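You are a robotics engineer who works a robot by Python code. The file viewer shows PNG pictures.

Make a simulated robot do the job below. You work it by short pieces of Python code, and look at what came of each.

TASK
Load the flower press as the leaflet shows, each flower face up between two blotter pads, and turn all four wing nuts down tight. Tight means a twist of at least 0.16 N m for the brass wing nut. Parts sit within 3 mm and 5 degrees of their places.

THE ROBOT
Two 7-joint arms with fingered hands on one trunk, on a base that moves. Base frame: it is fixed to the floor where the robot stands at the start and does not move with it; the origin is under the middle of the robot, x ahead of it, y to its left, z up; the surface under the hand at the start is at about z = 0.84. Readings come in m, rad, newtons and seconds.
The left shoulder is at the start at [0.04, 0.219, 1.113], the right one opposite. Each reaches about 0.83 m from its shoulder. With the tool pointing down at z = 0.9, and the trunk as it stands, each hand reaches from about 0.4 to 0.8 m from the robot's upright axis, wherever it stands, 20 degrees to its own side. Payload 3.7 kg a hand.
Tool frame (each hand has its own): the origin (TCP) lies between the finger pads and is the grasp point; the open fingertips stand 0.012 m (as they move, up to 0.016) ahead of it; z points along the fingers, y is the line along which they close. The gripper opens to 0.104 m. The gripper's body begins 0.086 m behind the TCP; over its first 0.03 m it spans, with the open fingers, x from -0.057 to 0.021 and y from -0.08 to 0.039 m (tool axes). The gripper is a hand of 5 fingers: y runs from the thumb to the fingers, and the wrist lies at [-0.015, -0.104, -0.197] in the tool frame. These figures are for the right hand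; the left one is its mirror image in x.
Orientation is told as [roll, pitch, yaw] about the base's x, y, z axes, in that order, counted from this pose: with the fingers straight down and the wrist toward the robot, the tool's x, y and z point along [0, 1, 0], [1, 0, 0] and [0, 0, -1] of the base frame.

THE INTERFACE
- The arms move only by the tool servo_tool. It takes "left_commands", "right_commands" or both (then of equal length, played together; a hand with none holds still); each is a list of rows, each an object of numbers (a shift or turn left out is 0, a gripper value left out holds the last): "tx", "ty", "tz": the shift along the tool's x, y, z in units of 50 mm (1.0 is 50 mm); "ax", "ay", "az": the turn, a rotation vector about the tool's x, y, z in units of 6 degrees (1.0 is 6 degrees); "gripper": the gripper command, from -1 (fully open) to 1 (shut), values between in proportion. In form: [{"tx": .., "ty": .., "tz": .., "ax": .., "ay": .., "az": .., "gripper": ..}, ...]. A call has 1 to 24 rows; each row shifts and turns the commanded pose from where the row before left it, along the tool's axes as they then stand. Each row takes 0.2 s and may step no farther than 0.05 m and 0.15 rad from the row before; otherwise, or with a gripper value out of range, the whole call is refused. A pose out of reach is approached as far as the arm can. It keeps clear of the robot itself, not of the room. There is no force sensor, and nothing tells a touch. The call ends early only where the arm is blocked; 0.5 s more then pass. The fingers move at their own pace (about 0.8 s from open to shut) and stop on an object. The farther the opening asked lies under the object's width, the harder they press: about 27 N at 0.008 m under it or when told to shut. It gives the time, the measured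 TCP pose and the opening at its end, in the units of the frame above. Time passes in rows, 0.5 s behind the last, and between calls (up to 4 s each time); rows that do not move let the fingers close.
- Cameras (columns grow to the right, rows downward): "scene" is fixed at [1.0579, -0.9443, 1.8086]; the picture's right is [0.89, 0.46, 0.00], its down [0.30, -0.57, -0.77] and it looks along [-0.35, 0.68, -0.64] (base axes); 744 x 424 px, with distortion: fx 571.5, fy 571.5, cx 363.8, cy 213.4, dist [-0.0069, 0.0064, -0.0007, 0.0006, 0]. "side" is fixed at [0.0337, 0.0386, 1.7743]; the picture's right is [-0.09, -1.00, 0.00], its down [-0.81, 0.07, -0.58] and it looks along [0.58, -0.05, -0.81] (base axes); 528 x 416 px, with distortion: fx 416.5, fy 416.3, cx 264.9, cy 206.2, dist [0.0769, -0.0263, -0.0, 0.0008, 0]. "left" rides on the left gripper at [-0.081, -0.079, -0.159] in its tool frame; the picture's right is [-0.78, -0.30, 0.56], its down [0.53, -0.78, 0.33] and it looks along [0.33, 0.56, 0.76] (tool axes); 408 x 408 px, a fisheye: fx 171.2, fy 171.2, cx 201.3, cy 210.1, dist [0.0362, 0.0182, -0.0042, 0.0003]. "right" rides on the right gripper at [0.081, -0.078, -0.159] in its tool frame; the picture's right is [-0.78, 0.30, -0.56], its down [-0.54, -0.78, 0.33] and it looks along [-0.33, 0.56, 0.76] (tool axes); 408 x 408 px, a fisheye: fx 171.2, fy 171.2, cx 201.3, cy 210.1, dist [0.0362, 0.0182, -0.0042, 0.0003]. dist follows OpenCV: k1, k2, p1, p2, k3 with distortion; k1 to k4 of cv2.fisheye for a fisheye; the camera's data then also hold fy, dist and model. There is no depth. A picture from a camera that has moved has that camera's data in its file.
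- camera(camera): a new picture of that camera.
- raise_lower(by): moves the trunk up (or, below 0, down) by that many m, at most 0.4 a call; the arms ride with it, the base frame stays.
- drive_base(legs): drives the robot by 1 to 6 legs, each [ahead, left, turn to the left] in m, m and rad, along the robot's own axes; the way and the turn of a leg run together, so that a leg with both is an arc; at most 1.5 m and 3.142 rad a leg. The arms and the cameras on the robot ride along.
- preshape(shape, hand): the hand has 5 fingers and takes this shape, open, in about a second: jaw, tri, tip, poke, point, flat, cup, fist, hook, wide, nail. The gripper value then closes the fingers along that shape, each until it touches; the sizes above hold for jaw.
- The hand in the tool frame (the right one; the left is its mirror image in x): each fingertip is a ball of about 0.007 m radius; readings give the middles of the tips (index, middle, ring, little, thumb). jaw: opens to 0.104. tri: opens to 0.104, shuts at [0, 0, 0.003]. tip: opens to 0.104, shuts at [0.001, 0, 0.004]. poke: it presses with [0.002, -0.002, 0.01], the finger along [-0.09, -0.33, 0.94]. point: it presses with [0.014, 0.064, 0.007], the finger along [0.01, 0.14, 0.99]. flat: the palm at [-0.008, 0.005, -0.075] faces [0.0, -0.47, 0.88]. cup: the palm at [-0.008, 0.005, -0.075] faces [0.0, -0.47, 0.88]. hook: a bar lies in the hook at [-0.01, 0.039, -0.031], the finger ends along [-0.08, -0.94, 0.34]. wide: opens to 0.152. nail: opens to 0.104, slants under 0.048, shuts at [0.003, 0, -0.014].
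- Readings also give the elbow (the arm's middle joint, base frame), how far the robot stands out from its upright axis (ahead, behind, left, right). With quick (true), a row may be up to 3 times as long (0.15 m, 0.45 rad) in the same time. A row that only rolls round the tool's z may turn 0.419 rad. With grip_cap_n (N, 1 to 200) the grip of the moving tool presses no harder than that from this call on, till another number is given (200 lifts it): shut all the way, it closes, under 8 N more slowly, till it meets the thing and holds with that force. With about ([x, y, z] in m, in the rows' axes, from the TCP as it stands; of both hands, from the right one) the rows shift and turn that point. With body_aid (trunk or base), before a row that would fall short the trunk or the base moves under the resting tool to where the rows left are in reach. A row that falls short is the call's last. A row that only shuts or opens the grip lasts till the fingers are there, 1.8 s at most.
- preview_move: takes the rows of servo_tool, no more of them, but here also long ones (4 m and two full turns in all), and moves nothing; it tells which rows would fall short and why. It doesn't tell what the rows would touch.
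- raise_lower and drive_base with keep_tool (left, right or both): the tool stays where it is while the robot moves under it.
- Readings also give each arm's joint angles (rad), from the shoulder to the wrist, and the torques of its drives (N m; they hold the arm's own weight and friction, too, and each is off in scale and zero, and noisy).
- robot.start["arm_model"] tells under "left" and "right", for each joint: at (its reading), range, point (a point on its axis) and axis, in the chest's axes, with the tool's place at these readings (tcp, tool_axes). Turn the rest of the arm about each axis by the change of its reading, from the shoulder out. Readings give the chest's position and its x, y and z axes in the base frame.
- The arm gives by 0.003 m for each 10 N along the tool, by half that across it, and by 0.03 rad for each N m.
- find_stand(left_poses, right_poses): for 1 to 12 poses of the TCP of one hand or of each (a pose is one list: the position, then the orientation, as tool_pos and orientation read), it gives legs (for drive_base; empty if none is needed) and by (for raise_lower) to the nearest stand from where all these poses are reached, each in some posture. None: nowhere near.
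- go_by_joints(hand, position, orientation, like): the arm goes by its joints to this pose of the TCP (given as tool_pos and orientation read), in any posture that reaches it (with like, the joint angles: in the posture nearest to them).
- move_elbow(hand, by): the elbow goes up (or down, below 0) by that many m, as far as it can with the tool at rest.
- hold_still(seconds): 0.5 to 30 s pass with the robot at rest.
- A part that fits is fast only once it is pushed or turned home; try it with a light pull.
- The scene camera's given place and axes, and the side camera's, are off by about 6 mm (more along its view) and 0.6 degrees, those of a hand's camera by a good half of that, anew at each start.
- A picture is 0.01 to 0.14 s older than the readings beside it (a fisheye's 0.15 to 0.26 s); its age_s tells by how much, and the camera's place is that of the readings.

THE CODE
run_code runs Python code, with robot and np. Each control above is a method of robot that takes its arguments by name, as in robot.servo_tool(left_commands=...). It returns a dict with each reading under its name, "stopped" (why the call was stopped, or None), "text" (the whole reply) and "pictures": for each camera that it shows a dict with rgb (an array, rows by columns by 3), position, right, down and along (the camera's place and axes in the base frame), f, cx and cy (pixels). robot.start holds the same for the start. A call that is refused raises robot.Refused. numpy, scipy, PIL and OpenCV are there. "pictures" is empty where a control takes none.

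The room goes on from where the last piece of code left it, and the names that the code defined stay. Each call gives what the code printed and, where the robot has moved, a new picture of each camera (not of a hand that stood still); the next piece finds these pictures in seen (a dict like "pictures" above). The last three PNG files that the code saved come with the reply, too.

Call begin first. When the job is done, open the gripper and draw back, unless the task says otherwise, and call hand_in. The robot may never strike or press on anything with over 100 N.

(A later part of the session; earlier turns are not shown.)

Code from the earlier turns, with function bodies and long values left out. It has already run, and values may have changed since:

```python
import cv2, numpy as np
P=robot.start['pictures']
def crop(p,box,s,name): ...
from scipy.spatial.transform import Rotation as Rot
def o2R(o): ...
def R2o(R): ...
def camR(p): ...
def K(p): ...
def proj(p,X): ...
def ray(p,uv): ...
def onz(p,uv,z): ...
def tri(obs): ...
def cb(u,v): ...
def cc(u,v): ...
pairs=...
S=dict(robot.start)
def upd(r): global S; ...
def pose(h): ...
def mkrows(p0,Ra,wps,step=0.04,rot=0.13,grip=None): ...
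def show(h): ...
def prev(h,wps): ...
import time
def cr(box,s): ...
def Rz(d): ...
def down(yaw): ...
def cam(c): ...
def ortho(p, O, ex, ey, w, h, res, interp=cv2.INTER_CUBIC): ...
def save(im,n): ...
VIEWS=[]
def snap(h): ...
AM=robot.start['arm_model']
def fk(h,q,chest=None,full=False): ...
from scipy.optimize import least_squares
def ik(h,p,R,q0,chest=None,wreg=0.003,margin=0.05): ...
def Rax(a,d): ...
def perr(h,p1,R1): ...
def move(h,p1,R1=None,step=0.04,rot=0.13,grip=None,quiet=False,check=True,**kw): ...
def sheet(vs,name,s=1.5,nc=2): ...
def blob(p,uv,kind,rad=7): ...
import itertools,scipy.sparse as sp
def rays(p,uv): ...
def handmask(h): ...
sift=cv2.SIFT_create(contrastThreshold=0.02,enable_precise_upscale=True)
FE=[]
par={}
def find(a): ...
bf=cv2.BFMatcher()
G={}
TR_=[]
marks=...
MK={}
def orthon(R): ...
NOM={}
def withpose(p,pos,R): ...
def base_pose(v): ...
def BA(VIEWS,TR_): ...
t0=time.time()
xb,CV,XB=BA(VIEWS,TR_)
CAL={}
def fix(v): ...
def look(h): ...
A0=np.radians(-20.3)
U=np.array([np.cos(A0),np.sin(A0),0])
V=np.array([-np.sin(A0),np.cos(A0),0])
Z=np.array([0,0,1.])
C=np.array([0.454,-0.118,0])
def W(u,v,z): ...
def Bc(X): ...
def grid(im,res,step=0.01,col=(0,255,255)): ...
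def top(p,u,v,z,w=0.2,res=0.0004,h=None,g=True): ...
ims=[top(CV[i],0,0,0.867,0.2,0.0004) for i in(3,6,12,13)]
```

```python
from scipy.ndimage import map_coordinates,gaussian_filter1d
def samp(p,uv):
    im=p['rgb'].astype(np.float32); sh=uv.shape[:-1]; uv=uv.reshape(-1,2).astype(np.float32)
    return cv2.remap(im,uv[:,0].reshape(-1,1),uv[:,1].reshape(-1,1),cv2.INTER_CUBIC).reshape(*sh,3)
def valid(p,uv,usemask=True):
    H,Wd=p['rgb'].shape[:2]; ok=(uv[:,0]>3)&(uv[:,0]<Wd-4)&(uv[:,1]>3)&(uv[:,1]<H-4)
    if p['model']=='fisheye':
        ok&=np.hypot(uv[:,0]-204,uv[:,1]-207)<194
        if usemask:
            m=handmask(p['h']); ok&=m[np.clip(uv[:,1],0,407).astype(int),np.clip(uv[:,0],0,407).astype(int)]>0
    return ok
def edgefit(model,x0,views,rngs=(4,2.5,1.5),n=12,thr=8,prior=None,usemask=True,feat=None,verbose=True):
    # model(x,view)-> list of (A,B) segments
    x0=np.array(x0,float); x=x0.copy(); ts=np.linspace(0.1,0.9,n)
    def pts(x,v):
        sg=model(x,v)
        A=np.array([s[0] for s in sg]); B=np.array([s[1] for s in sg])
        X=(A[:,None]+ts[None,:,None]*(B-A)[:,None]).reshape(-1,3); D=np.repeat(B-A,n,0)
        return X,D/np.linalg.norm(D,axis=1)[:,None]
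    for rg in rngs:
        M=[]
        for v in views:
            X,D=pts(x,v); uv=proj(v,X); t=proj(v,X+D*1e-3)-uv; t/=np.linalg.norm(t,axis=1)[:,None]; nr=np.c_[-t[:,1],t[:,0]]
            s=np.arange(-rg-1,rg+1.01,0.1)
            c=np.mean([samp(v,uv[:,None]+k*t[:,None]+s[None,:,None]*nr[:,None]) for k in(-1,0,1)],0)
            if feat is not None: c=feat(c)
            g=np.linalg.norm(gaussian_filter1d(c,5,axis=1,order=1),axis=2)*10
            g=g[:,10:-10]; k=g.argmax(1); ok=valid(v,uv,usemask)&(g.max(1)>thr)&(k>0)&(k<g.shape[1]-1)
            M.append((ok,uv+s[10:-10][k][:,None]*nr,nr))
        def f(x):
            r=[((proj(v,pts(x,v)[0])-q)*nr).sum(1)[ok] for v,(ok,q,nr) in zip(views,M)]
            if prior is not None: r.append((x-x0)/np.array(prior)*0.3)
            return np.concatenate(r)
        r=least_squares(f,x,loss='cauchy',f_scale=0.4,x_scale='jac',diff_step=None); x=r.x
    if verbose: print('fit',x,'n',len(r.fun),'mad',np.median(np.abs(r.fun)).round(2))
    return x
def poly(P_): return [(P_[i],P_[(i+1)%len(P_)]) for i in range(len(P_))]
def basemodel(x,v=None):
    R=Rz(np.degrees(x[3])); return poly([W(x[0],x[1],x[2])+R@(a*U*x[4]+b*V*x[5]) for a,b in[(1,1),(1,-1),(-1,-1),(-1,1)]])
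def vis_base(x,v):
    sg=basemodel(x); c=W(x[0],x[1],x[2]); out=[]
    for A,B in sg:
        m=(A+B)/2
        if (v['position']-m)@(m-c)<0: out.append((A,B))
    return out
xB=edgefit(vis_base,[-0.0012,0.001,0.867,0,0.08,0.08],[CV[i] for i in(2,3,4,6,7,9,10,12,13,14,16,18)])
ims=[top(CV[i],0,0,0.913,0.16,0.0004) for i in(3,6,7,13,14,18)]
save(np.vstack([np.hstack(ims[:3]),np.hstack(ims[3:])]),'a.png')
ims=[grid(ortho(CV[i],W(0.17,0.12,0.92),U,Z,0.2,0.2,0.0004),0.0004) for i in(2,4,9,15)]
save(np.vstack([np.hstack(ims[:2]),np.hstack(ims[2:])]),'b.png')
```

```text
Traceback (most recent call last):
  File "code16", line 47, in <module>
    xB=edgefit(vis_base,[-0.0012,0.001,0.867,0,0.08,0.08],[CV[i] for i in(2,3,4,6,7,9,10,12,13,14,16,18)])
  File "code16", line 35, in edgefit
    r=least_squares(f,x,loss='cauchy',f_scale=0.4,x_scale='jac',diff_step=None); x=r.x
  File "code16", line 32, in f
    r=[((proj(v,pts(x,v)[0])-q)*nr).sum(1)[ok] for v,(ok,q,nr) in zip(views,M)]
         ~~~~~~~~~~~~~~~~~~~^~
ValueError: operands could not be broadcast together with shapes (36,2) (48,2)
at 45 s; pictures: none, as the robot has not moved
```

```python
def vis_base(x,v):
    sg=basemodel(x); s0=basemodel([0,0,0.867,0,.08,.08]); c=W(0,0,0.867); out=[]
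    for s,(A,B) in zip(sg,s0):
        m=(A+B)/2
        if (v['position']-m)@(m-c)<0: out.append(s)
    return out
xB=edgefit(vis_base,[-0.0012,0.001,0.867,0,0.08,0.08],[CV[i] for i in(2,3,4,6,7,9,10,12,13,14,16,18)])
ims=[top(CV[i],0,0,0.913,0.16,0.0004) for i in(3,6,7,13,14,18)]
save(np.vstack([np.hstack(ims[:3]),np.hstack(ims[3:])]),'a.png')
ims=[grid(ortho(CV[i],W(0.13,0.11,0.92),U,Z,0.2,0.2,0.0004),0.0004) for i in(2,4,9,15)]
save(np.vstack([np.hstack(ims[:2]),np.hstack(ims[2:])]),'b.png')
```

```text
fit [-0.0013  0.0013  0.8678 -0.001   0.0791  0.0793] n 389 mad 0.1
at 45 s; pictures: a.png, b.png
```

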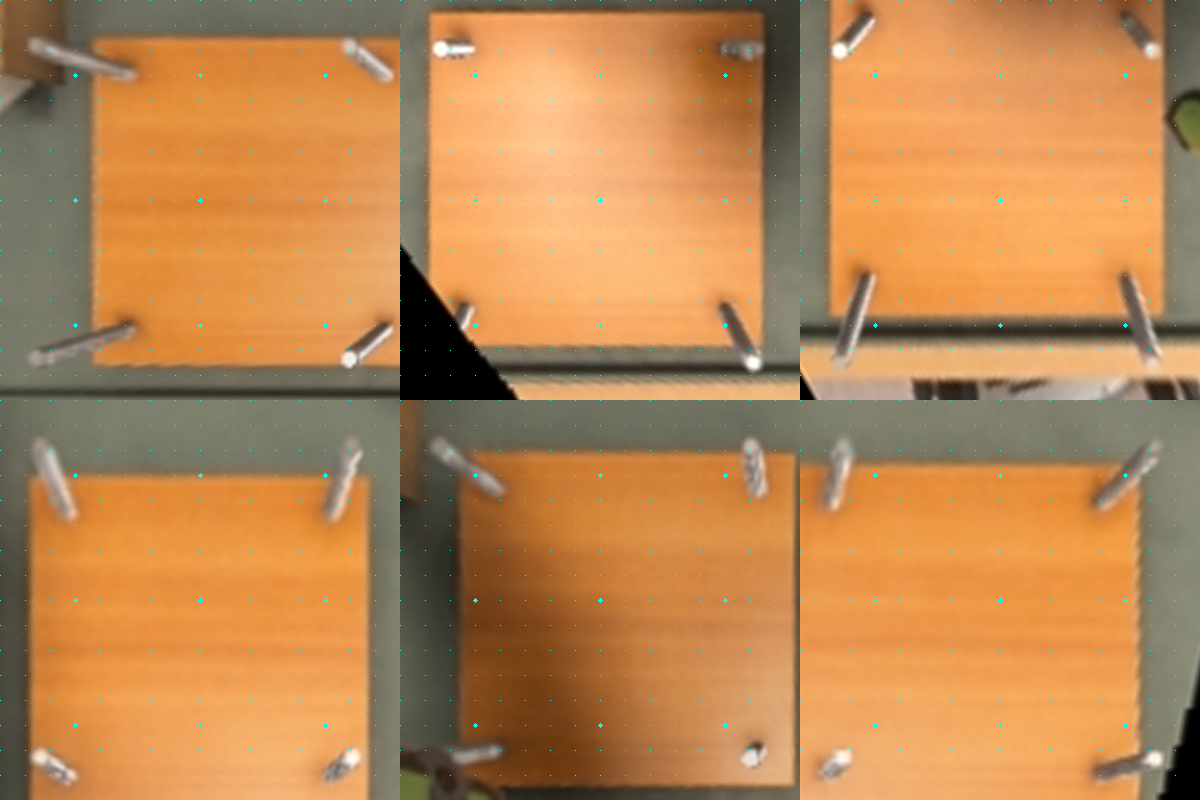

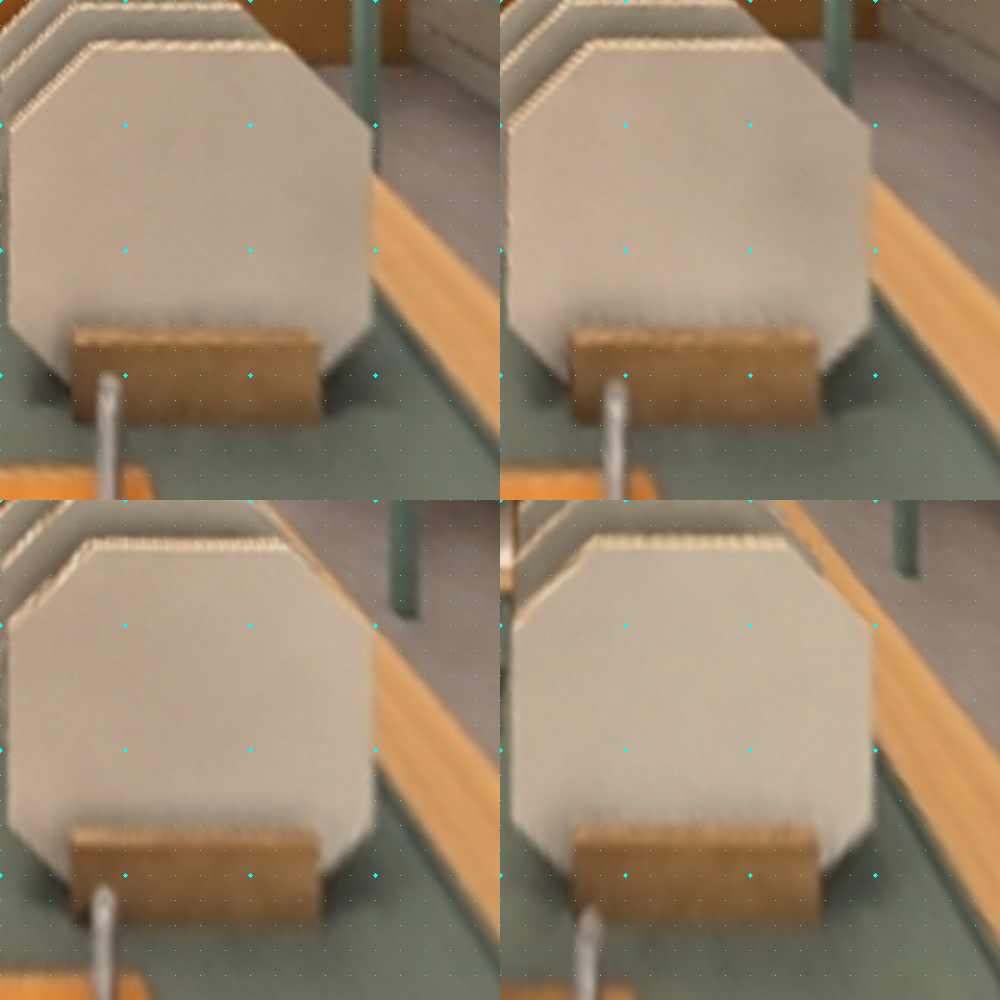

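```python
C=W(-0.0013,0.0013,0); A0=A0-0.001; U=np.array([np.cos(A0),np.sin(A0),0]); V=np.array([-np.sin(A0),np.cos(A0),0]); YAW=np.degrees(A0); print(C,YAW)
ims=[top(CV[i],0.11,0.17,z,0.2,0.0004) for i,z in((10,0.999),(18,0.999),(10,1.013),(18,1.013))]
save(np.vstack([np.hstack(ims[:2]),np.hstack(ims[2:])]),'a.png')
known={'purple':XB[MK['purple']],'pink':XB[MK['pink']],'dot1':XB[MK['dot1']],'dot2':XB[MK['dot2']],
'c_far_l':W(.08,.08,.8675),'c_far_r':W(.08,-.08,.8675),'c_near_r':W(-.08,-.08,.8675),
'boltFLtop':W(.062,.062,.914),'boltFRtop':W(.062,-.062,.914),'boltNRtop':W(-.062,-.062,.914),'boltNLtop':W(-.062,.062,.914),
'boltFLbot':W(.062,.062,.8675),'boltFRbot':W(.062,-.062,.8675),'boltNRbot':W(-.062,-.062,.8675),'boltNLbot':W(-.062,.062,.8675)}
FIX={}
for name,idx,fn in(('side',0,cb),('scene',1,cc)):
    p=P[name]; X=np.array([known[k] for k in known]); uv=np.array([fn(*pairs[k][idx]) for k in known]); w=np.ones(len(X))*0.5
    for j,k in enumerate(known):
        if k in marks:
            b=blob(p,uv[j],marks[k][1],4)
            if b is not None: uv[j]=b; w[j]=0.12
    mk=lambda x:withpose(p,p['position']+x[:3],Rot.from_rotvec(x[3:]).as_matrix()@orthon(camR(p)))
    r=least_squares(lambda x:np.r_[((proj(mk(x),X)-uv)/w[:,None]).ravel(),x[:3]/0.007,x[3:]/0.01],np.zeros(6))
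    FIX[name]=mk(r.x); print(name,r.x,(proj(FIX[name],X)-uv).round(1).T)
def fcam(n,p=None):
    q=dict(FIX[n]); q['rgb']=(p or cam(n))['rgb']; return q
for k in('nutA','nutB','nutC','trayFR','trayNR','trayNL'):
    a,b=pairs[k]; X,res=tri([(FIX['side'],cb(*a)),(FIX['scene'],cc(*b))]); print(k,Bc(X),res)
for k in known: print(k,Bc(known[k]))
```

```text
[ 0.4532 -0.1163  0.    ] -20.357295779513084
side [-0.0051 -0.0031  0.0095  0.0034  0.0064 -0.0016] [[-0.1  0.   0.   0.1  0.2 -0.   0.2  0.1  0.1 -0.2  0.2 -0.3 -0.3 -0.4 -0.4]
 [ 0.1  0.1 -0.3  0.2 -0.5 -0.6  0.8  0.1  0.1  0.5  0.2 -0.1 -0.5 -0.1 -0.4]]
scene [ 0.002  -0.0067 -0.0022 -0.0022  0.0041  0.0042] [[ 0.1 -0.1  0.1  0.1 -0.  -0.6 -1.  -0.1 -0.4 -0.8 -0.3 -0.3 -0.  -0.1  0.3]
 [ 0.2 -0.1  0.   0.1  0.1  0.3 -0.8  0.1 -0.2 -0.6 -0.2  0.  -0.6 -0.5  0.3]]
nutA [ 0.0299 -0.2136  0.8565] [array([-0.1, -0. ]), array([-0.1,  0. ])]
nutB [-0.0374 -0.2226  0.8551] [array([-0.1, -0. ]), array([-0.1,  0. ])]
nutC [-0.0806 -0.1597  0.8572] [array([-0.1, -0.1]), array([-0.1,  0. ])]
trayFR [ 0.2247 -0.258   0.8505] [array([-0.1, -0.1]), array([-0.2,  0.1])]
trayNR [-0.1009 -0.2571  0.8516] [array([-0.4, -0.2]), array([-0.4,  0.1])]
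trayNL [-0.1025  0.277   0.8546] [array([-0.5, -0.5]), array([-0.5,  0.3])]
purple [ 0.1504 -0.1172  0.8668]
pink [ 0.1443 -0.1955  0.8667]
dot1 [ 0.0048 -0.1399  0.8544]
dot2 [-0.0552 -0.14    0.8545]
c_far_l [0.08   0.08   0.8675]
c_far_r [ 0.08   -0.08    0.8675]
c_near_r [-0.08   -0.08    0.8675]
boltFLtop [0.062 0.062 0.914]
boltFRtop [ 0.062 -0.062  0.914]
boltNRtop [-0.062 -0.062  0.914]
boltNLtop [-0.062  0.062  0.914]
boltFLbot [0.062  0.062  0.8675]
boltFRbot [ 0.062  -0.062   0.8675]
boltNRbot [-0.062  -0.062   0.8675]
boltNLbot [-0.062   0.062   0.8675]
at 45 s; pictures: a.png
```

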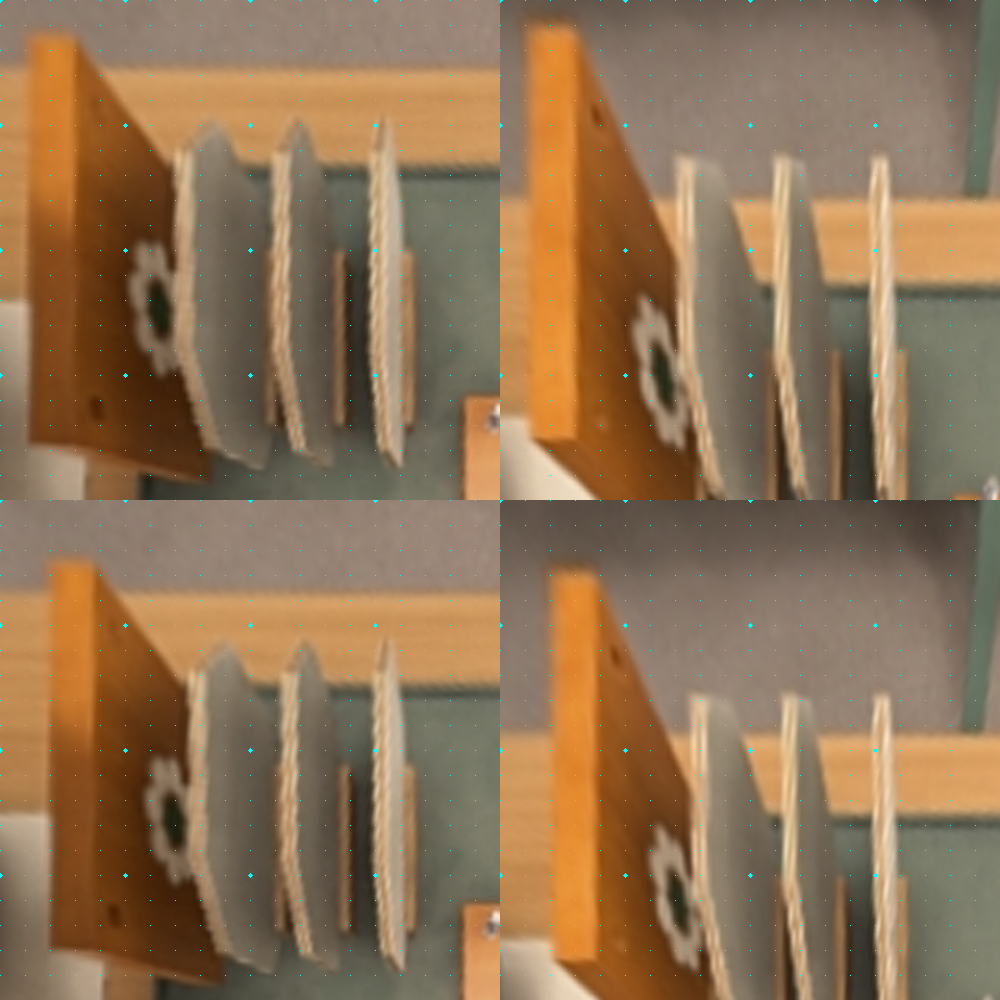

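```python
def frame(y,z): 
    y=np.array(y,float); z=np.array(z,float); z/=np.linalg.norm(z); y-=z*(y@z); y/=np.linalg.norm(y); return np.c_[np.cross(y,z),y,z]
def rotm(a,t):
    Kx=np.array([[0,-a[2],a[1]],[a[2],0,-a[0]],[-a[1],a[0],0]]); return np.eye(3)+np.sin(t)*Kx+(1-np.cos(t))*Kx@Kx
AMn={h:dict(ax=np.array(AM[h]['axis'])/np.linalg.norm(AM[h]['axis'],axis=1)[:,None],pt=np.array(AM[h]['point']),at=np.array(AM[h]['at']),rg=np.array(AM[h]['range']),tcp=np.array(AM[h]['tcp']),R=orthon(np.array(AM[h]['tool_axes']).T)) for h in AM}
def chest_now(): return np.array(S['chest position']),orthon(np.array(S['chest axes']).T)
def fk2(h,q,ch):
    m=AMn[h]; R=ch[1].copy(); t=ch[0].copy(); pts=[]; axs=[]
    for i in range(7):
        pts.append(R@m['pt'][i]+t); axs.append(R@m['ax'][i]); Ri=rotm(m['ax'][i],q[i]-m['at'][i])
        t=t+R@(m['pt'][i]-Ri@m['pt'][i]); R=R@Ri
    return R@m['tcp']+t,R@m['R'],np.array(pts),np.array(axs)
def ik2(h,p,R,q0,ch=None,it=60,margin=0.03,center=0.0):
    ch=ch or chest_now(); rg=AMn[h]['rg']; q=np.clip(np.array(q0,float),rg[:,0]+margin,rg[:,1]-margin)
    for k in range(it):
        pp,RR,pts,axs=fk2(h,q,ch); e=np.r_[p-pp,0.25*Rot.from_matrix(R@RR.T).as_rotvec()]
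        if np.linalg.norm(e)<2e-4 and (center==0 or k>10): break
        J=np.r_[np.cross(axs,pp-pts).T,0.25*axs.T]
        for _ in range(3):
            Jp=J.T@np.linalg.inv(J@J.T+1e-4*np.eye(6)); dq=Jp@e
            if center and k<it-10:
                s=(q-rg.mean(1))/(np.diff(rg).ravel()/2); dq=dq-(np.eye(7)-Jp@J)@(center*s**7)
            bad=((q+dq>rg[:,1]-margin)&(q>rg[:,1]-margin-1e-3))|((q+dq<rg[:,0]+margin)&(q<rg[:,0]+margin+1e-3))
            if not bad.any(): break
            J[:,bad]=0
        dq*=min(1,0.4/max(np.abs(dq).max(),1e-9)); q=np.clip(q+dq,rg[:,0]+margin,rg[:,1]-margin)
    return q,np.linalg.norm(e),pts[3]
def sols(h,p,R,ch=None,n=40):
    rg=AMn[h]['rg']; out=[]; rs=np.random.RandomState(0)
    for i in range(n):
        q0=rs.uniform(rg[:,0],rg[:,1]); q0[:4]=np.array([1.3,0.8,-1.1,1.7])+rs.randn(4)*0.4
        q,e,el=ik2(h,p,R,q0,ch,center=0.2)
        if e<1e-3 and all(np.abs(q-o[0]).max()>0.7 for o in out): out.append((q,el))
    return out
for h in('right','left'):
  for nm,p,R in[('G y=+V',W(.106,.118,.985),frame(V,-Z)),('G y=-V',W(.106,.118,.985),frame(-V,-Z)),('Glid y=+V',W(.106,.24,1.0),frame(V,-Z)),('Gside +V',W(.05,.118,.93),frame(V,U)),('Gside -V',W(.05,.118,.93),frame(-V,U)),('P z=+U',W(-.06,0,.905),frame(-Z,U)),('P z=+V',W(0,-.06,.905),frame(-Z,V)),('P z=-V',W(0,.06,.905),frame(-Z,-V))]:
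    print(h,nm)
    for q,el in sols(h,p,R,n=25): print('    ',q.round(2),'elbow',el.round(2))
```

```text
right G y=+V
     [ 1.89  0.35 -1.95  1.09 -0.78  0.95  2.44] elbow [ 0.33 -0.31  1.2 ]
     [ 1.74  0.39 -1.65  1.09  2.06 -1.07 -0.59] elbow [ 0.34 -0.32  1.16]
     [ 1.18 -0.26  0.18  1.09  0.32 -1.93 -0.92] elbow [ 0.33 -0.14  1.01]
     [ 1.4   0.3  -0.94  1.09 -1.68  1.43  2.62] elbow [ 0.34 -0.3   1.07]
right G y=-V
right Glid y=+V
     [ 1.73 -0.19 -1.68  0.25 -0.93  1.23  2.31] elbow [ 0.34 -0.14  1.16]
     [ 1.68 -0.2  -1.31  0.24  1.82 -1.27 -0.81] elbow [ 0.34 -0.14  1.15]
     [ 1.6  -0.28 -0.28  0.25  0.78 -1.4  -0.84] elbow [ 0.34 -0.13  1.14]
     [ 1.64 -0.22 -0.89  0.24 -1.75  1.33  2.34] elbow [ 0.34 -0.13  1.15]
right Gside +V
     [ 0.41  0.25 -0.88  1.99 -0.61 -0.86 -0.61] elbow [ 0.18 -0.28  0.83]
     [ 0.46  0.28 -0.93  1.99  2.52  0.89  2.59] elbow [ 0.19 -0.29  0.84]
     [ 1.51  0.35 -2.1   1.99 -0.36 -1.45  0.48] elbow [ 0.34 -0.31  1.08]
     [ 0.04 -0.27 -0.39  1.99 -0.23 -0.54 -1.6 ] elbow [ 0.07 -0.13  0.81]
right Gside -V
     [ 0.62 -0.37 -0.87  1.08  1.76  1.94 -0.18] elbow [ 0.22 -0.09  0.88]
     [ 0.62 -0.37 -0.87  1.08 -1.38 -1.94  2.96] elbow [ 0.22 -0.09  0.88]
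right P z=+U
     [ 0.04 -0.16 -0.82  2.28  2.21  1.78  0.64] elbow [ 0.06 -0.15  0.8 ]
     [ 1.7   0.1  -2.09  2.28 -2.3   1.9   2.59] elbow [ 0.35 -0.23  1.15]
     [ 0.16 -0.06 -0.89  2.28 -0.84 -1.91 -2.39] elbow [ 0.1  -0.19  0.8 ]
     [ 1.83  0.02 -2.18  2.28  0.93 -1.78 -0.45] elbow [ 0.35 -0.21  1.18]
right P z=+V
     [ 0.16  0.64  0.06  2.04 -1.69  1.5  -0.75] elbow [ 0.1  -0.41  0.87]
     [ 1.37  1.35 -1.71  2.04 -1.    0.57 -0.99] elbow [ 0.13 -0.52  1.09]
     [-0.82  2.27  0.12  2.04 -2.51 -0.42  0.75] elbow [ 0.2  -0.46  1.24]
     [ 1.52  1.34 -1.87  2.04  2.2  -0.54  2.11] elbow [ 0.13 -0.52  1.1 ]
     [ 1.95 -0.28  2.39  2.04 -1.35 -1.68  0.25] elbow [ 0.33 -0.14  1.21]
     [ 0.76  1.31 -1.01  2.04 -1.18  0.71 -0.87] elbow [ 0.11 -0.52  1.05]
right P z=-V
left G y=+V
left G y=-V
left Glid y=+V
     [ 1.78 -0.19 -1.82  0.46 -1.86  1.79 -1.38] elbow [0.34 0.14 1.17]
     [ 1.5  -0.33 -0.4   0.46 -0.29 -1.95  1.46] elbow [0.34 0.11 1.11]
     [ 1.85 -0.22 -2.13  0.46  1.61 -1.71  1.78] elbow [0.34 0.13 1.19]
left Gside +V
     [ 1.69 -0.2  -2.39  1.68 -2.68  1.91  0.92] elbow [0.35 0.14 1.13]
     [ 0.7   0.09 -1.28  1.68  2.26  1.65 -0.2 ] elbow [0.25 0.23 0.87]
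     [ 1.18  0.1  -1.82  1.68 -0.33 -1.95 -2.9 ] elbow [0.33 0.23 0.99]
     [ 0.47 -0.01 -1.03  1.68 -1.1  -1.42  2.8 ] elbow [0.19 0.2  0.83]
     [ 1.66 -0.18 -2.37  1.68  0.43 -1.92 -2.25] elbow [0.35 0.15 1.13]
left Gside -V
     [ 0.94  0.67 -1.33  1.85 -0.71 -0.13  0.2 ] elbow [0.25 0.4  0.96]
     [ 0.87  0.65 -1.24  1.85  2.82  0.1   2.91] elbow [0.24 0.4  0.95]
     [ 0.45  0.38 -0.65  1.85 -1.95  0.45  1.04] elbow [0.18 0.33 0.85]
     [ 1.27  0.68 -1.76  1.85  1.96  0.37 -2.27] elbow [0.29 0.4  1.03]
     [ 1.45  0.63 -1.99  1.85 -1.19 -0.52  1.01] elbow [0.3  0.39 1.07]
     [ 0.77  0.62 -1.11  1.85  0.49 -0.11 -1.11] elbow [0.23 0.39 0.93]
left P z=+U
     [ 1.52 -0.   -1.92  2.15 -2.69  1.62  1.94] elbow [0.36 0.2  1.09]
     [ 0.2  -0.16 -1.02  2.15  2.68  1.61  0.5 ] elbow [0.11 0.15 0.81]
     [ 1.23  0.07 -1.73  2.15  0.27 -1.73 -1.5 ] elbow [0.34 0.22 1.01]
     [ 0.52 -0.   -1.22  2.15 -0.24 -1.74 -2.28] elbow [0.2  0.2  0.84]
     [ 1.91 -0.2  -2.16  2.15  0.64 -1.37 -0.8 ] elbow [0.33 0.14 1.21]
left P z=+V
left P z=-V
     [ 0.93  0.28 -0.79  1.31 -1.48  1.51 -1.16] elbow [0.29 0.29 0.94]
     [ 1.48  0.44 -1.77  1.31 -0.63  1.   -1.46] elbow [0.33 0.34 1.08]
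     [ 1.87  0.2  -2.52  1.31 -2.83 -0.92  1.11] elbow [0.34 0.27 1.19]
     [ 1.36  0.45 -1.56  1.31  2.31 -1.08  1.79] elbow [0.33 0.34 1.05]
at 45 s; pictures: none, as the robot has not moved
```

```python
move('left',[0.42,0.22,1.14],down(-10),quiet=True)
move('right',[0.42,-0.42,1.16],down(-20))
pt=np.array([0.47,-0.35,1.16]); Rt=down(20)
q,e,el=ik2('right',pt,Rt,[1.7,1.0,-1.4,1.8,1.6,-1.5,0.2]); print(q,e,el)
r=upd(robot.go_by_joints(hand='right',position=list(pt),orientation=list(R2o(Rt)),like=list(q))); show('right'); print(r['text'][-600:])
```

```text
right pos [ 0.4192 -0.4187  1.1593] ori [-0.003 -0.002 -0.348] open 0.1036 q [2.522, 1.297, -1.84, 1.81, -1.656, 1.702, -2.374] t 47.2
[ 1.9344  1.1562 -1.2241  1.597   1.6628 -1.6019  0.1497] 2.6718916496829055e-05 [ 0.1718 -0.5001  1.1727]
right pos [ 0.4708 -0.3511  1.1593] ori [0.002 0.003 0.351] open 0.1036 q [1.897, 1.148, -1.166, 1.602, 1.649, -1.628, 0.157] t 53.0
right_shape: jaw
right_fingertips: [[0.0059, 0.0581, 0.0035], [-0.0111, 0.0593, 0.0041], [-0.0277, 0.0586, 0.0006], [-0.0423, 0.0569, -0.0191], [-0.0002, -0.0592, 0.0023]]
right_joint angles: [1.897, 1.148, -1.166, 1.602, 1.649, -1.628, 0.157]
right_joint torques: [9.79, -4.2, 6.32, -0.45, -0.02, 0.75, 0.04]
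right_elbow: [0.1757, -0.5012, 1.1694]
trunk travel left (down, up): [-0.35, 0.121]
robot x, y, heading: [0.0001, -0.0015, -0.002]
stands out: [0.548, 0.373, 0.553, 0.57]
chest position: [0.0014, -0.0011, 1.1129]
chest axes: [[1.0, 0.0, -0.0012], [0.0, 1.0, 0.0005], [0.0012, -0.0005, 1.0]]
at 53 s; pictures: scene, right, left, side
```

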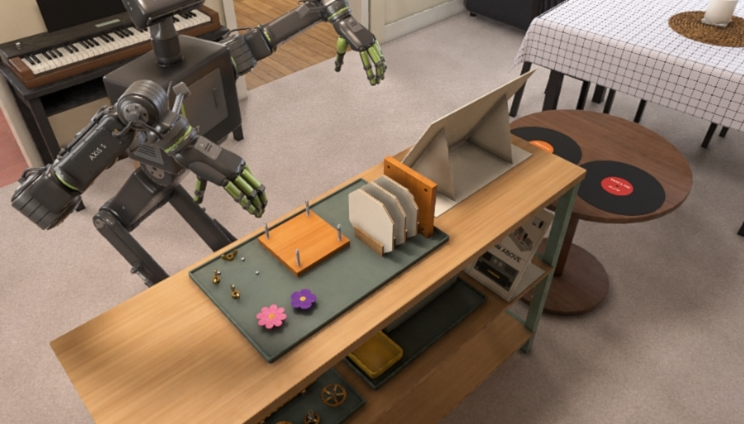

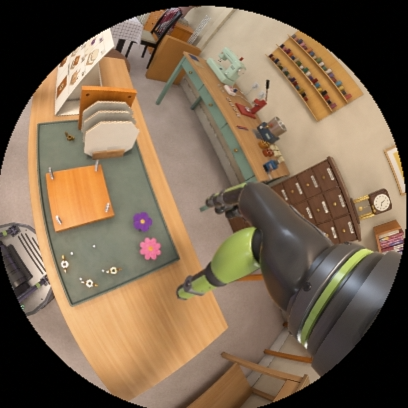

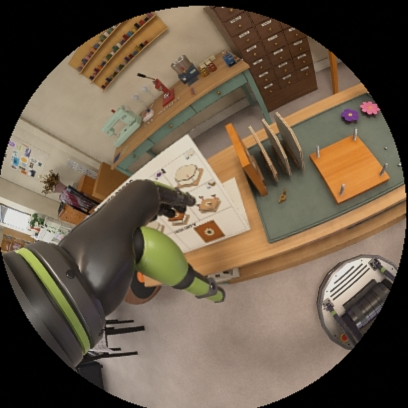

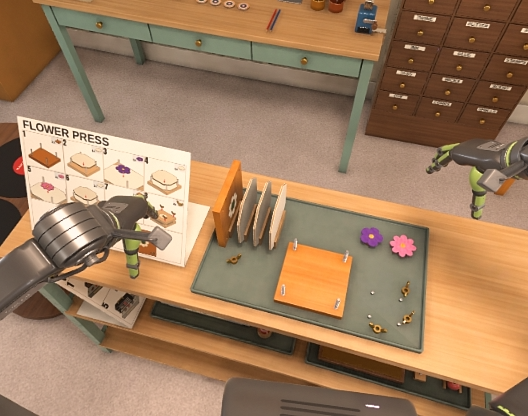

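```python
def grip(h,g,n=1,**kw):
    r=upd(robot.servo_tool(**{h+'_commands':[{'gripper':float(g)}]*n},**kw)); return r
def gval(w): return 1-2*w/0.104
Rs=frame(U,V)
move('right',W(0.0,-0.2,1.10),frame(U+0.5*V,0.5*V-Z),quiet=True)
move('right',W(0.0,-0.04,1.05),Rs)
move('left',W(0.05,0.08,1.10),down(YAW))
ims=[]
for w in(0.04,0.022,0.006):
    grip('right',gval(w)); print(S['right_opening'],S['right_fingertips'])
    pl=look('left'); p,R=pose('right')
    ims.append(grid(ortho(pl,p+R@[0.006,0,-0.05],R[:,1],-R[:,2],0.16,0.16,0.0004),0.0004))
save(np.hstack(ims),'a.png')
```

```text
right pos [ 0.44   -0.152   1.0486] ori [ 1.576  0.005 -0.354] open 0.1036 q [-0.745, 1.976, 0.26, 2.4, 2.192, 0.75, 0.92] t 58.9
left pos [ 0.5292 -0.0581  1.0994] ori [-0.002  0.007 -0.352] open 0.1038 q [1.934, 0.194, -1.456, 1.407, -1.745, 1.398, -2.236] t 61.0
0.0403 [[0.006, 0.0267, 0.0041], [-0.0106, 0.0269, 0.0026], [-0.0267, 0.0286, 0.0006], [-0.0427, 0.029, -0.0114], [0.0, -0.0284, 0.0032]]
0.0229 [[0.0058, 0.0164, 0.0034], [-0.0103, 0.0178, 0.0028], [-0.0272, 0.0196, 0.0], [-0.0431, 0.0206, -0.0119], [0.0002, -0.0179, 0.0032]]
0.0051 [[0.0053, 0.0095, 0.004], [-0.0116, 0.0098, 0.0022], [-0.0272, 0.0101, 0.0009], [-0.0422, 0.013, -0.0122], [0.0001, -0.0109, 0.0029]]
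at 66 s; pictures: scene, right, left, side, a.png
```

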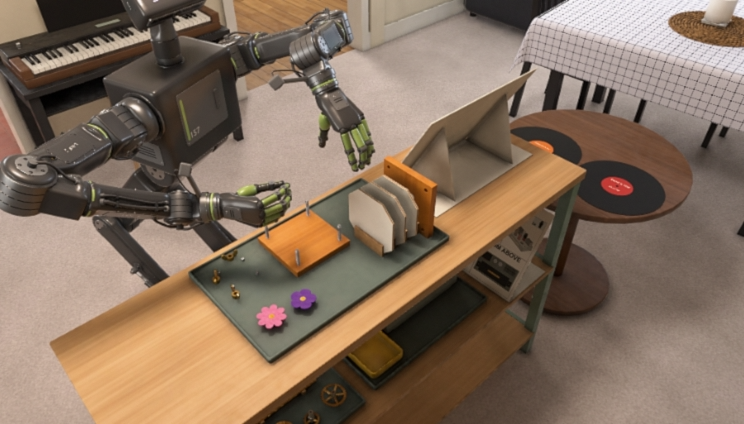

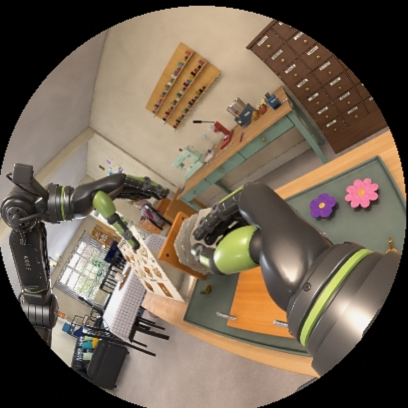

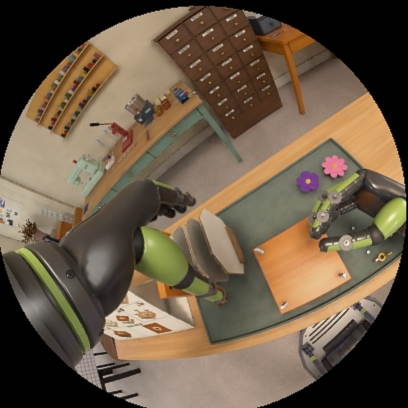

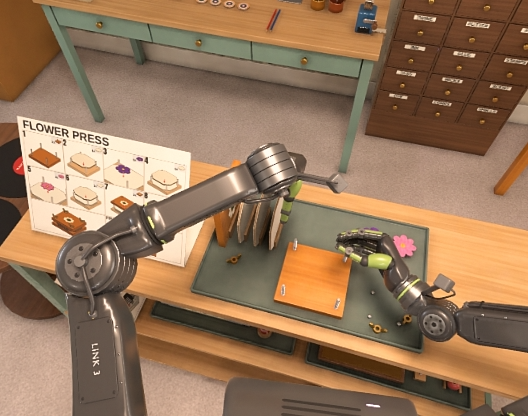

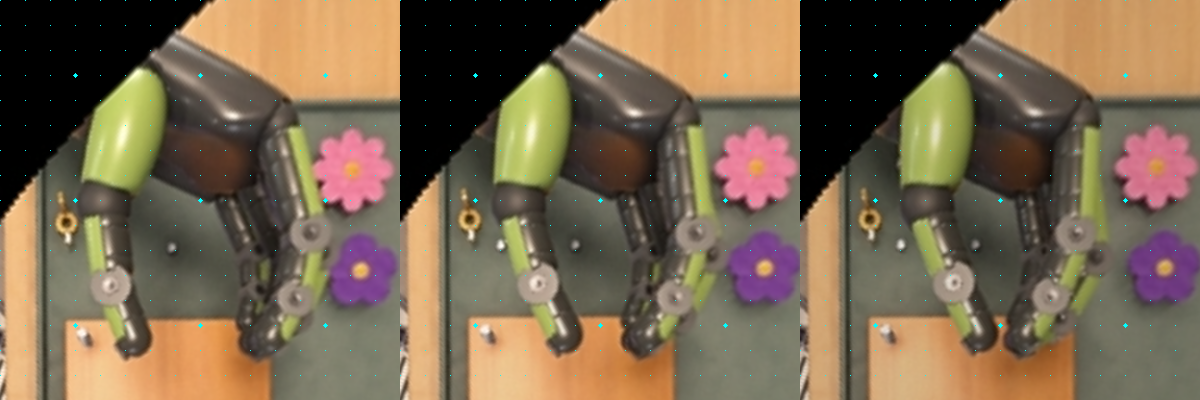

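```python
move('left',W(0.08,0.04,1.10),down(YAW),quiet=True)
ims=[]
for shp in('tip','tri','nail'):
    upd(robot.preshape(shape=shp,hand='right')); row=[]
    for w in(0.06,0.018,0.004):
        grip('right',gval(w)); print(shp,S['right_opening'],S['right_fingertips'])
        pl=look('left'); p,R=pose('right')
        row.append(grid(ortho(pl,p+R@[0.006,0,-0.05],R[:,1],-R[:,2],0.16,0.16,0.0004),0.0004))
    ims.append(np.hstack(row))
save(np.vstack(ims),'a.png'); print(R.T@(pl['position']-p))
```

```text
tip 0.0595 [[-0.0003, 0.0354, 0.0044], [-0.0085, -0.0042, -0.0472], [-0.0241, -0.0071, -0.0553], [-0.036, -0.0084, -0.0623], [0.0002, -0.0375, 0.0027]]
tip 0.0164 [[0.0011, 0.0153, 0.004], [-0.0084, -0.004, -0.0487], [-0.0241, -0.0071, -0.0553], [-0.036, -0.0084, -0.0623], [0.0, -0.0171, 0.0034]]
tip 0.0039 [[0.0012, 0.0084, 0.0036], [-0.0091, -0.0037, -0.047], [-0.0244, -0.007, -0.0549], [-0.036, -0.0084, -0.0623], [-0.0003, -0.0092, 0.0024]]
tri 0.0591 [[0.009, 0.036, 0.0045], [-0.009, 0.0358, 0.0045], [-0.0244, -0.007, -0.0549], [-0.0369, -0.0084, -0.0615], [-0.0004, -0.037, 0.0029]]
tri 0.0166 [[0.009, 0.0149, 0.0045], [-0.0086, 0.0165, 0.004], [-0.0238, -0.0066, -0.0552], [-0.0359, -0.0085, -0.0612], [0.0008, -0.0168, 0.0029]]
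tri 0.0044 [[0.0086, 0.0085, 0.0033], [-0.0097, 0.008, 0.003], [-0.0249, -0.0069, -0.0557], [-0.0361, -0.0078, -0.0628], [-0.0003, -0.0057, 0.0019]]
nail 0.0604 [[-0.0002, 0.0374, -0.0051], [-0.009, -0.0042, -0.047], [-0.0244, -0.0073, -0.0553], [-0.0361, -0.0078, -0.0628], [-0.0009, -0.0379, -0.0049]]
nail 0.0175 [[0.0029, 0.0156, -0.0142], [-0.0087, -0.0045, -0.047], [-0.0244, -0.0073, -0.0553], [-0.037, -0.0084, -0.0616], [0.0014, -0.0163, -0.0146]]
nail 0.0038 [[0.0036, 0.0067, -0.0141], [-0.0087, -0.0045, -0.047], [-0.0253, -0.0073, -0.0558], [-0.0363, -0.0077, -0.0628], [0.0026, -0.008, -0.0161]]
[ 0.2062  0.0038 -0.0053]
at 83 s; pictures: scene, left, side, a.png
```

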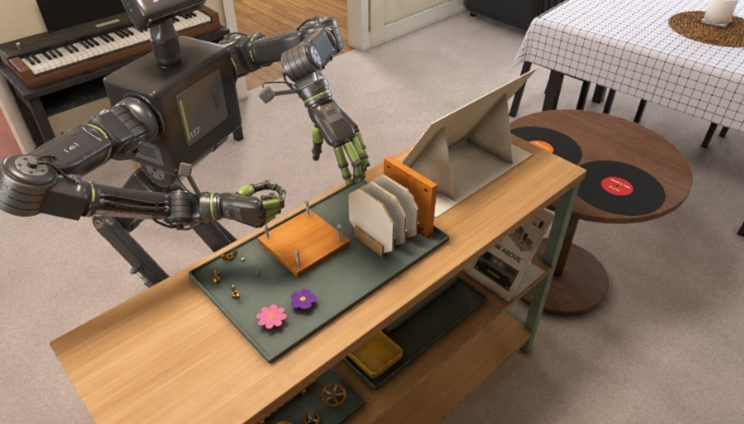

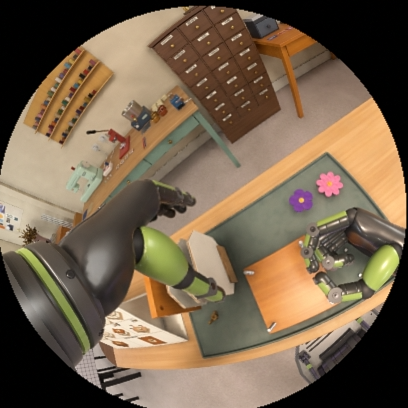

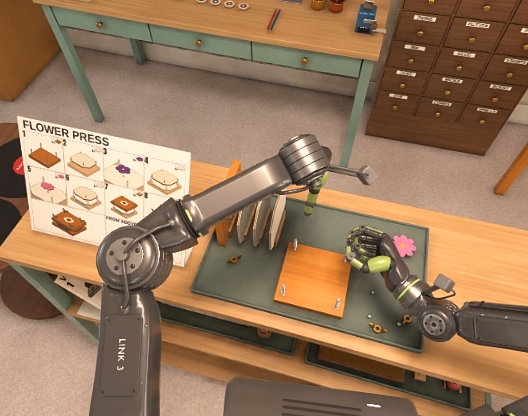

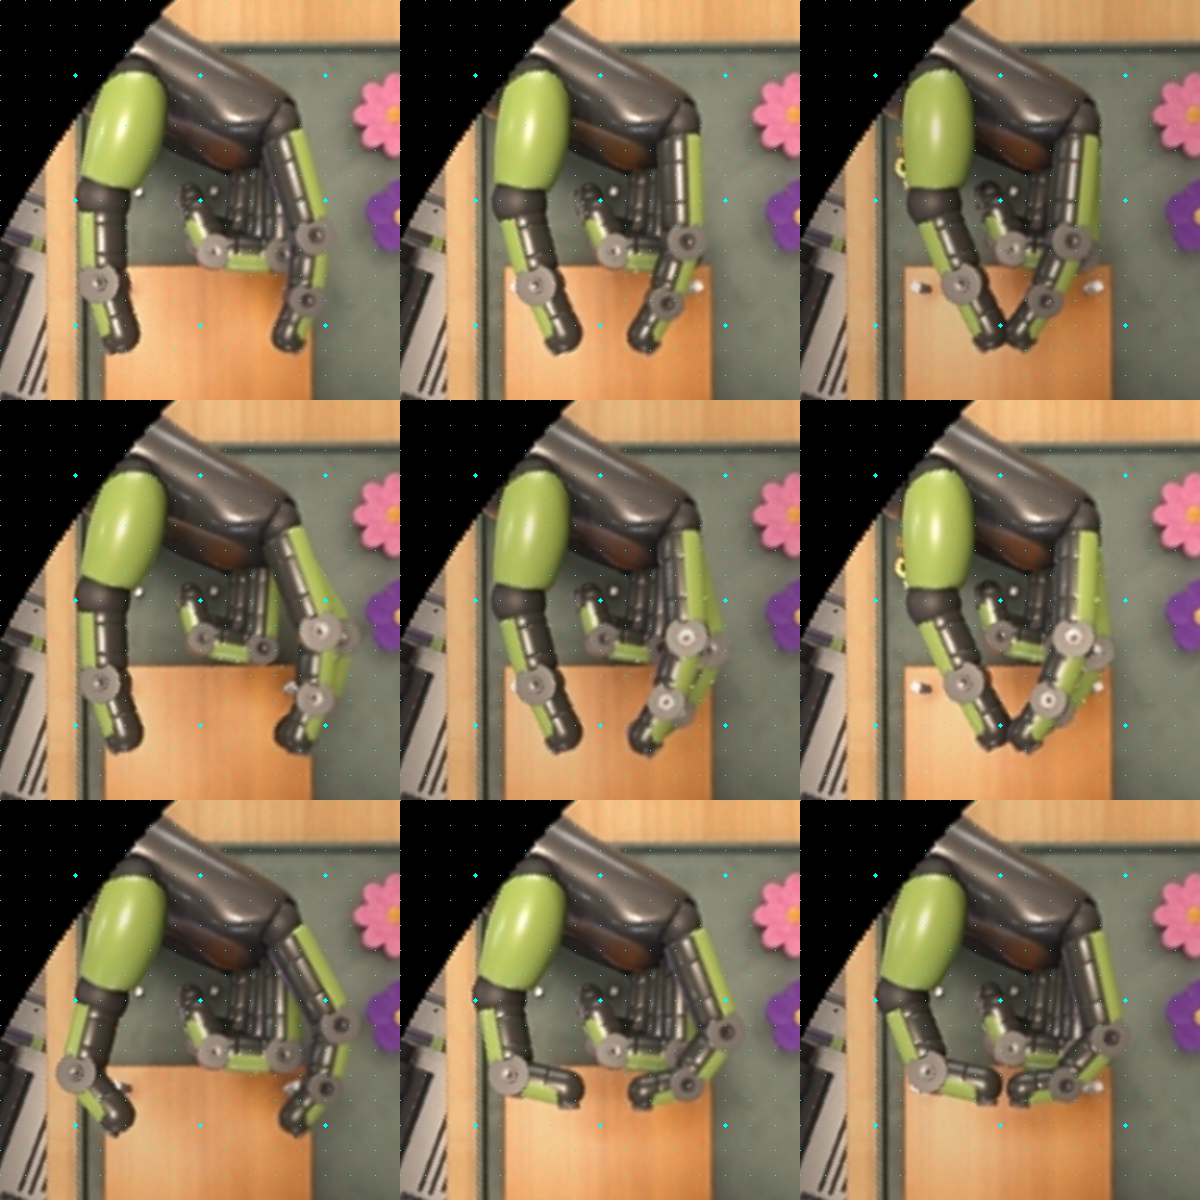

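```python
upd(robot.preshape(shape='tip',hand='right')); grip('right',gval(0.016))
move('left',W(-0.05,0.2,1.14),down(YAW),quiet=True)
def Rplace(tilt): return Rax(U,-tilt)@frame(-Z,V)
print(Rplace(10)[:,2]@Z)
move('right',W(0.0,-0.2,1.05),frame(U,V))
move('right',W(0.05,-0.26,1.02),Rplace(0)); print(S['right_elbow'])
```

```text
-0.17364817766693033
right pos [ 0.3842 -0.3038  1.0509] ori [ 1.569 -0.001 -0.353] open 0.0145 q [0.077, 2.126, -0.86, 2.243, 1.375, 0.929, 1.731] t 89.7
!! ['right hand out of reach, approached as far as the arm can: row 9 (row 9: joint 2, 7 at its end (1 is at the shoulder); short by 0.007 m and 0.122 rad)']
right pos [ 0.3983 -0.3487  1.0297] ori [ 1.572  0.96  -0.35 ] open 0.0145 q [-0.33, 2.562, -0.77, 1.998, 1.08, 1.079, 3.018] t 92.0
Traceback (most recent call last):
  File "code23", line 7, in <module>
    move('right',W(0.05,-0.26,1.02),Rplace(0)); print(S['right_elbow'])
    ~~~~^^^^^^^^^^^^^^^^^^^^^^^^^^^^^^^^^^^^^^
  File "code10", line 15, in move
    if check and (e[0]>0.008 or e[1]>0.04): raise RuntimeError('not reached %s'%(e,))
                                            ^^^^^^^^^^^^^^^^^^^^^^^^^^^^^^^^^^^^^^^^^
RuntimeError: not reached (np.float64(0.03243007042951486), np.float64(0.6108096449484223))
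at 92 s; pictures: scene, right, left, side
```

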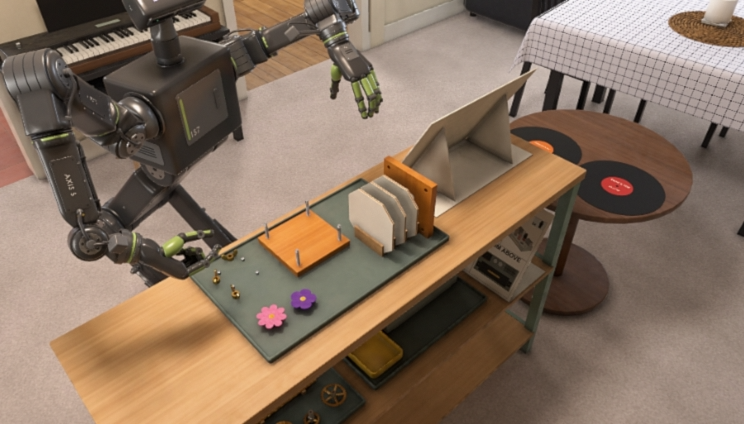

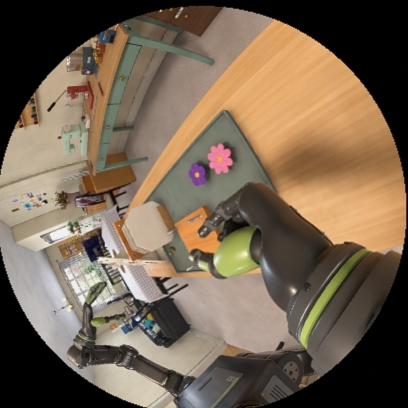

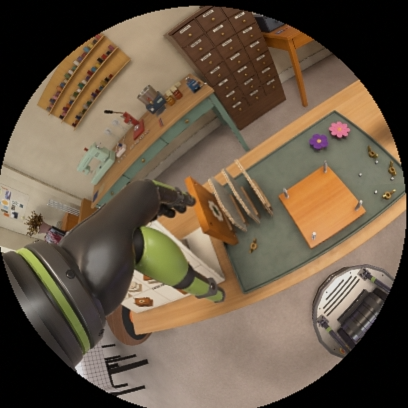

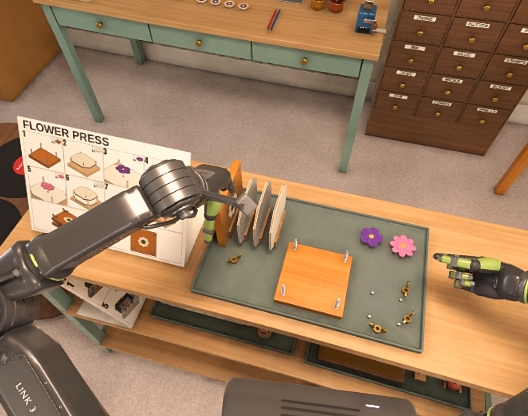

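```python
move('left',W(-0.12,0.2,1.16),down(YAW+10),quiet=True)
move('right',W(0.03,-0.27,1.10),None,quiet=True)
d=0.12*V
r=upd(robot.drive_base(legs=[[float(d[0]),float(d[1]),0.0]])); print(S['robot x, y, heading'],S['chest position']); show('right'); show('left')
RG=frame(V,-Z)
def flipR(s): return Rax(V-Z,180*s)@RG
print(np.round(flipR(1)-Rplace(0),3).max(), flipR(0.5)[:,0], flipR(-0.5)[:,0])
q=np.array([1.74,0.39,-1.65,1.09,2.06,-1.07,-0.59])
for p_,R_ in [(W(.106,.118,.99),RG),(W(.106,.118,1.06),RG),(W(.106,.24,1.07),RG),(W(.1,-0.03,1.12),RG)]+[(W(.1,-0.03,1.12)+s*(W(0.02,-0.07,1.03)-W(.1,-0.03,1.12)),flipR(-s)) for s in(.25,.5,.75,1)]+[(W(0,-.067,.895),Rplace(10))]:
    q,e,el=ik2('right',p_,R_,q); print(q.round(2),round(e,4),Bc(el).round(2))
```

```text
!! ['right hand out of reach, approached as far as the arm can: row 1 (row 1: joint 2, 7 at its end (1 is at the shoulder); short by 0.036 m and 0.0 rad)']
Traceback (most recent call last):
  File "code24", line 3, in <module>
    move('right',W(0.03,-0.27,1.10),None,quiet=True)
    ~~~~^^^^^^^^^^^^^^^^^^^^^^^^^^^^^^^^^^^^^^^^^^^^
  File "code10", line 15, in move
    if check and (e[0]>0.008 or e[1]>0.04): raise RuntimeError('not reached %s'%(e,))
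                                            ^^^^^^^^^^^^^^^^^^^^^^^^^^^^^^^^^^^^^^^^^
RuntimeError: not reached (np.float64(0.07579543910609089), np.float64(0.010164509874934079))
at 94 s; pictures: scene, left, side
```

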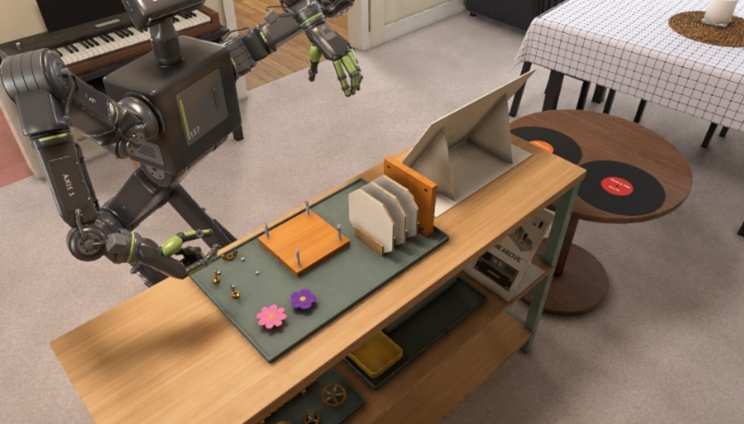

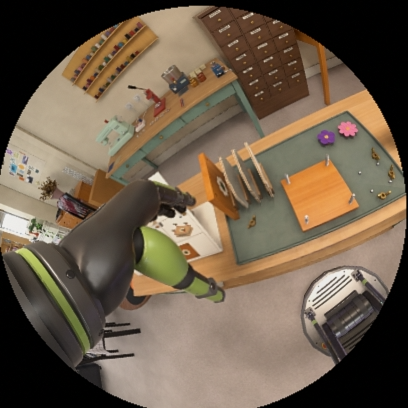

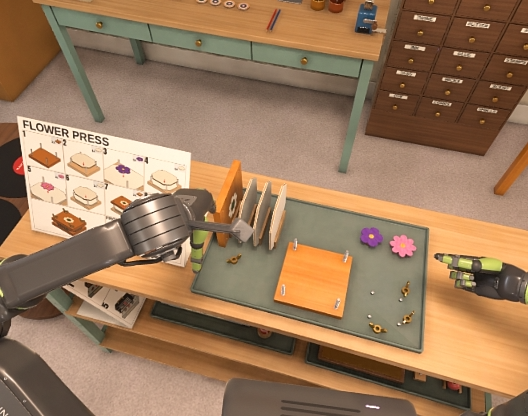

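```python
def jpath(h,q1,n=8,pts=((0,0,0),)):
    q0=np.array(S[h+'_joint angles']); ch=chest_now()
    for s in np.linspace(0,1,n+1):
        p,R,P_,ax=fk2(h,q0+s*(np.array(q1)-q0),ch); c=p+R@CAL[h][0]
        print(round(s,2),[Bc(p+R@np.array(a)).round(3) for a in pts],'cam',Bc(c).round(2),'elbow',Bc(P_[3]).round(2))
def goj(h,p,R,like):
    r=upd(robot.go_by_joints(hand=h,position=[float(a) for a in p],orientation=[float(a) for a in R2o(R)],like=[float(a) for a in like])); show(h); return r
pt=W(0.08,-0.22,1.12); Rt=down(30)
q,e,el=ik2('right',pt,Rt,[1.5,0.9,-1.2,1.6,1.7,-1.4,0.0]); print(q,e)
jpath('right',q)
```

```text
[ 1.7118  1.2424 -1.0488  1.6952  1.7273 -1.567  -0.0059] 2.729651644016646e-05
0.0 [array([ 0.028, -0.238,  1.033])] cam [ 0.05 -0.4   1.14] elbow [-0.2  -0.38  1.35]
0.12 [array([ 0.079, -0.292,  1.045])] cam [ 0.03 -0.43  1.18] elbow [-0.25 -0.44  1.33]
0.25 [array([ 0.119, -0.341,  1.046])] cam [ 0.02 -0.43  1.19] elbow [-0.28 -0.49  1.29]
0.38 [array([ 0.146, -0.371,  1.034])] cam [ 0.03 -0.42  1.19] elbow [-0.3  -0.52  1.24]
0.5 [array([ 0.162, -0.369,  1.019])] cam [ 0.05 -0.39  1.18] elbow [-0.29 -0.54  1.19]
0.62 [array([ 0.166, -0.337,  1.013])] cam [ 0.06 -0.35  1.18] elbow [-0.26 -0.54  1.14]
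0.75 [array([ 0.153, -0.288,  1.029])] cam [ 0.06 -0.29  1.2 ] elbow [-0.22 -0.53  1.12]
0.88 [array([ 0.123, -0.244,  1.066])] cam [ 0.02 -0.25  1.24] elbow [-0.18 -0.51  1.12]
1.0 [array([ 0.08, -0.22,  1.12])] cam [-0.04 -0.23  1.28] elbow [-0.14 -0.48  1.14]
at 94 s; pictures: none, as the robot has not moved
```

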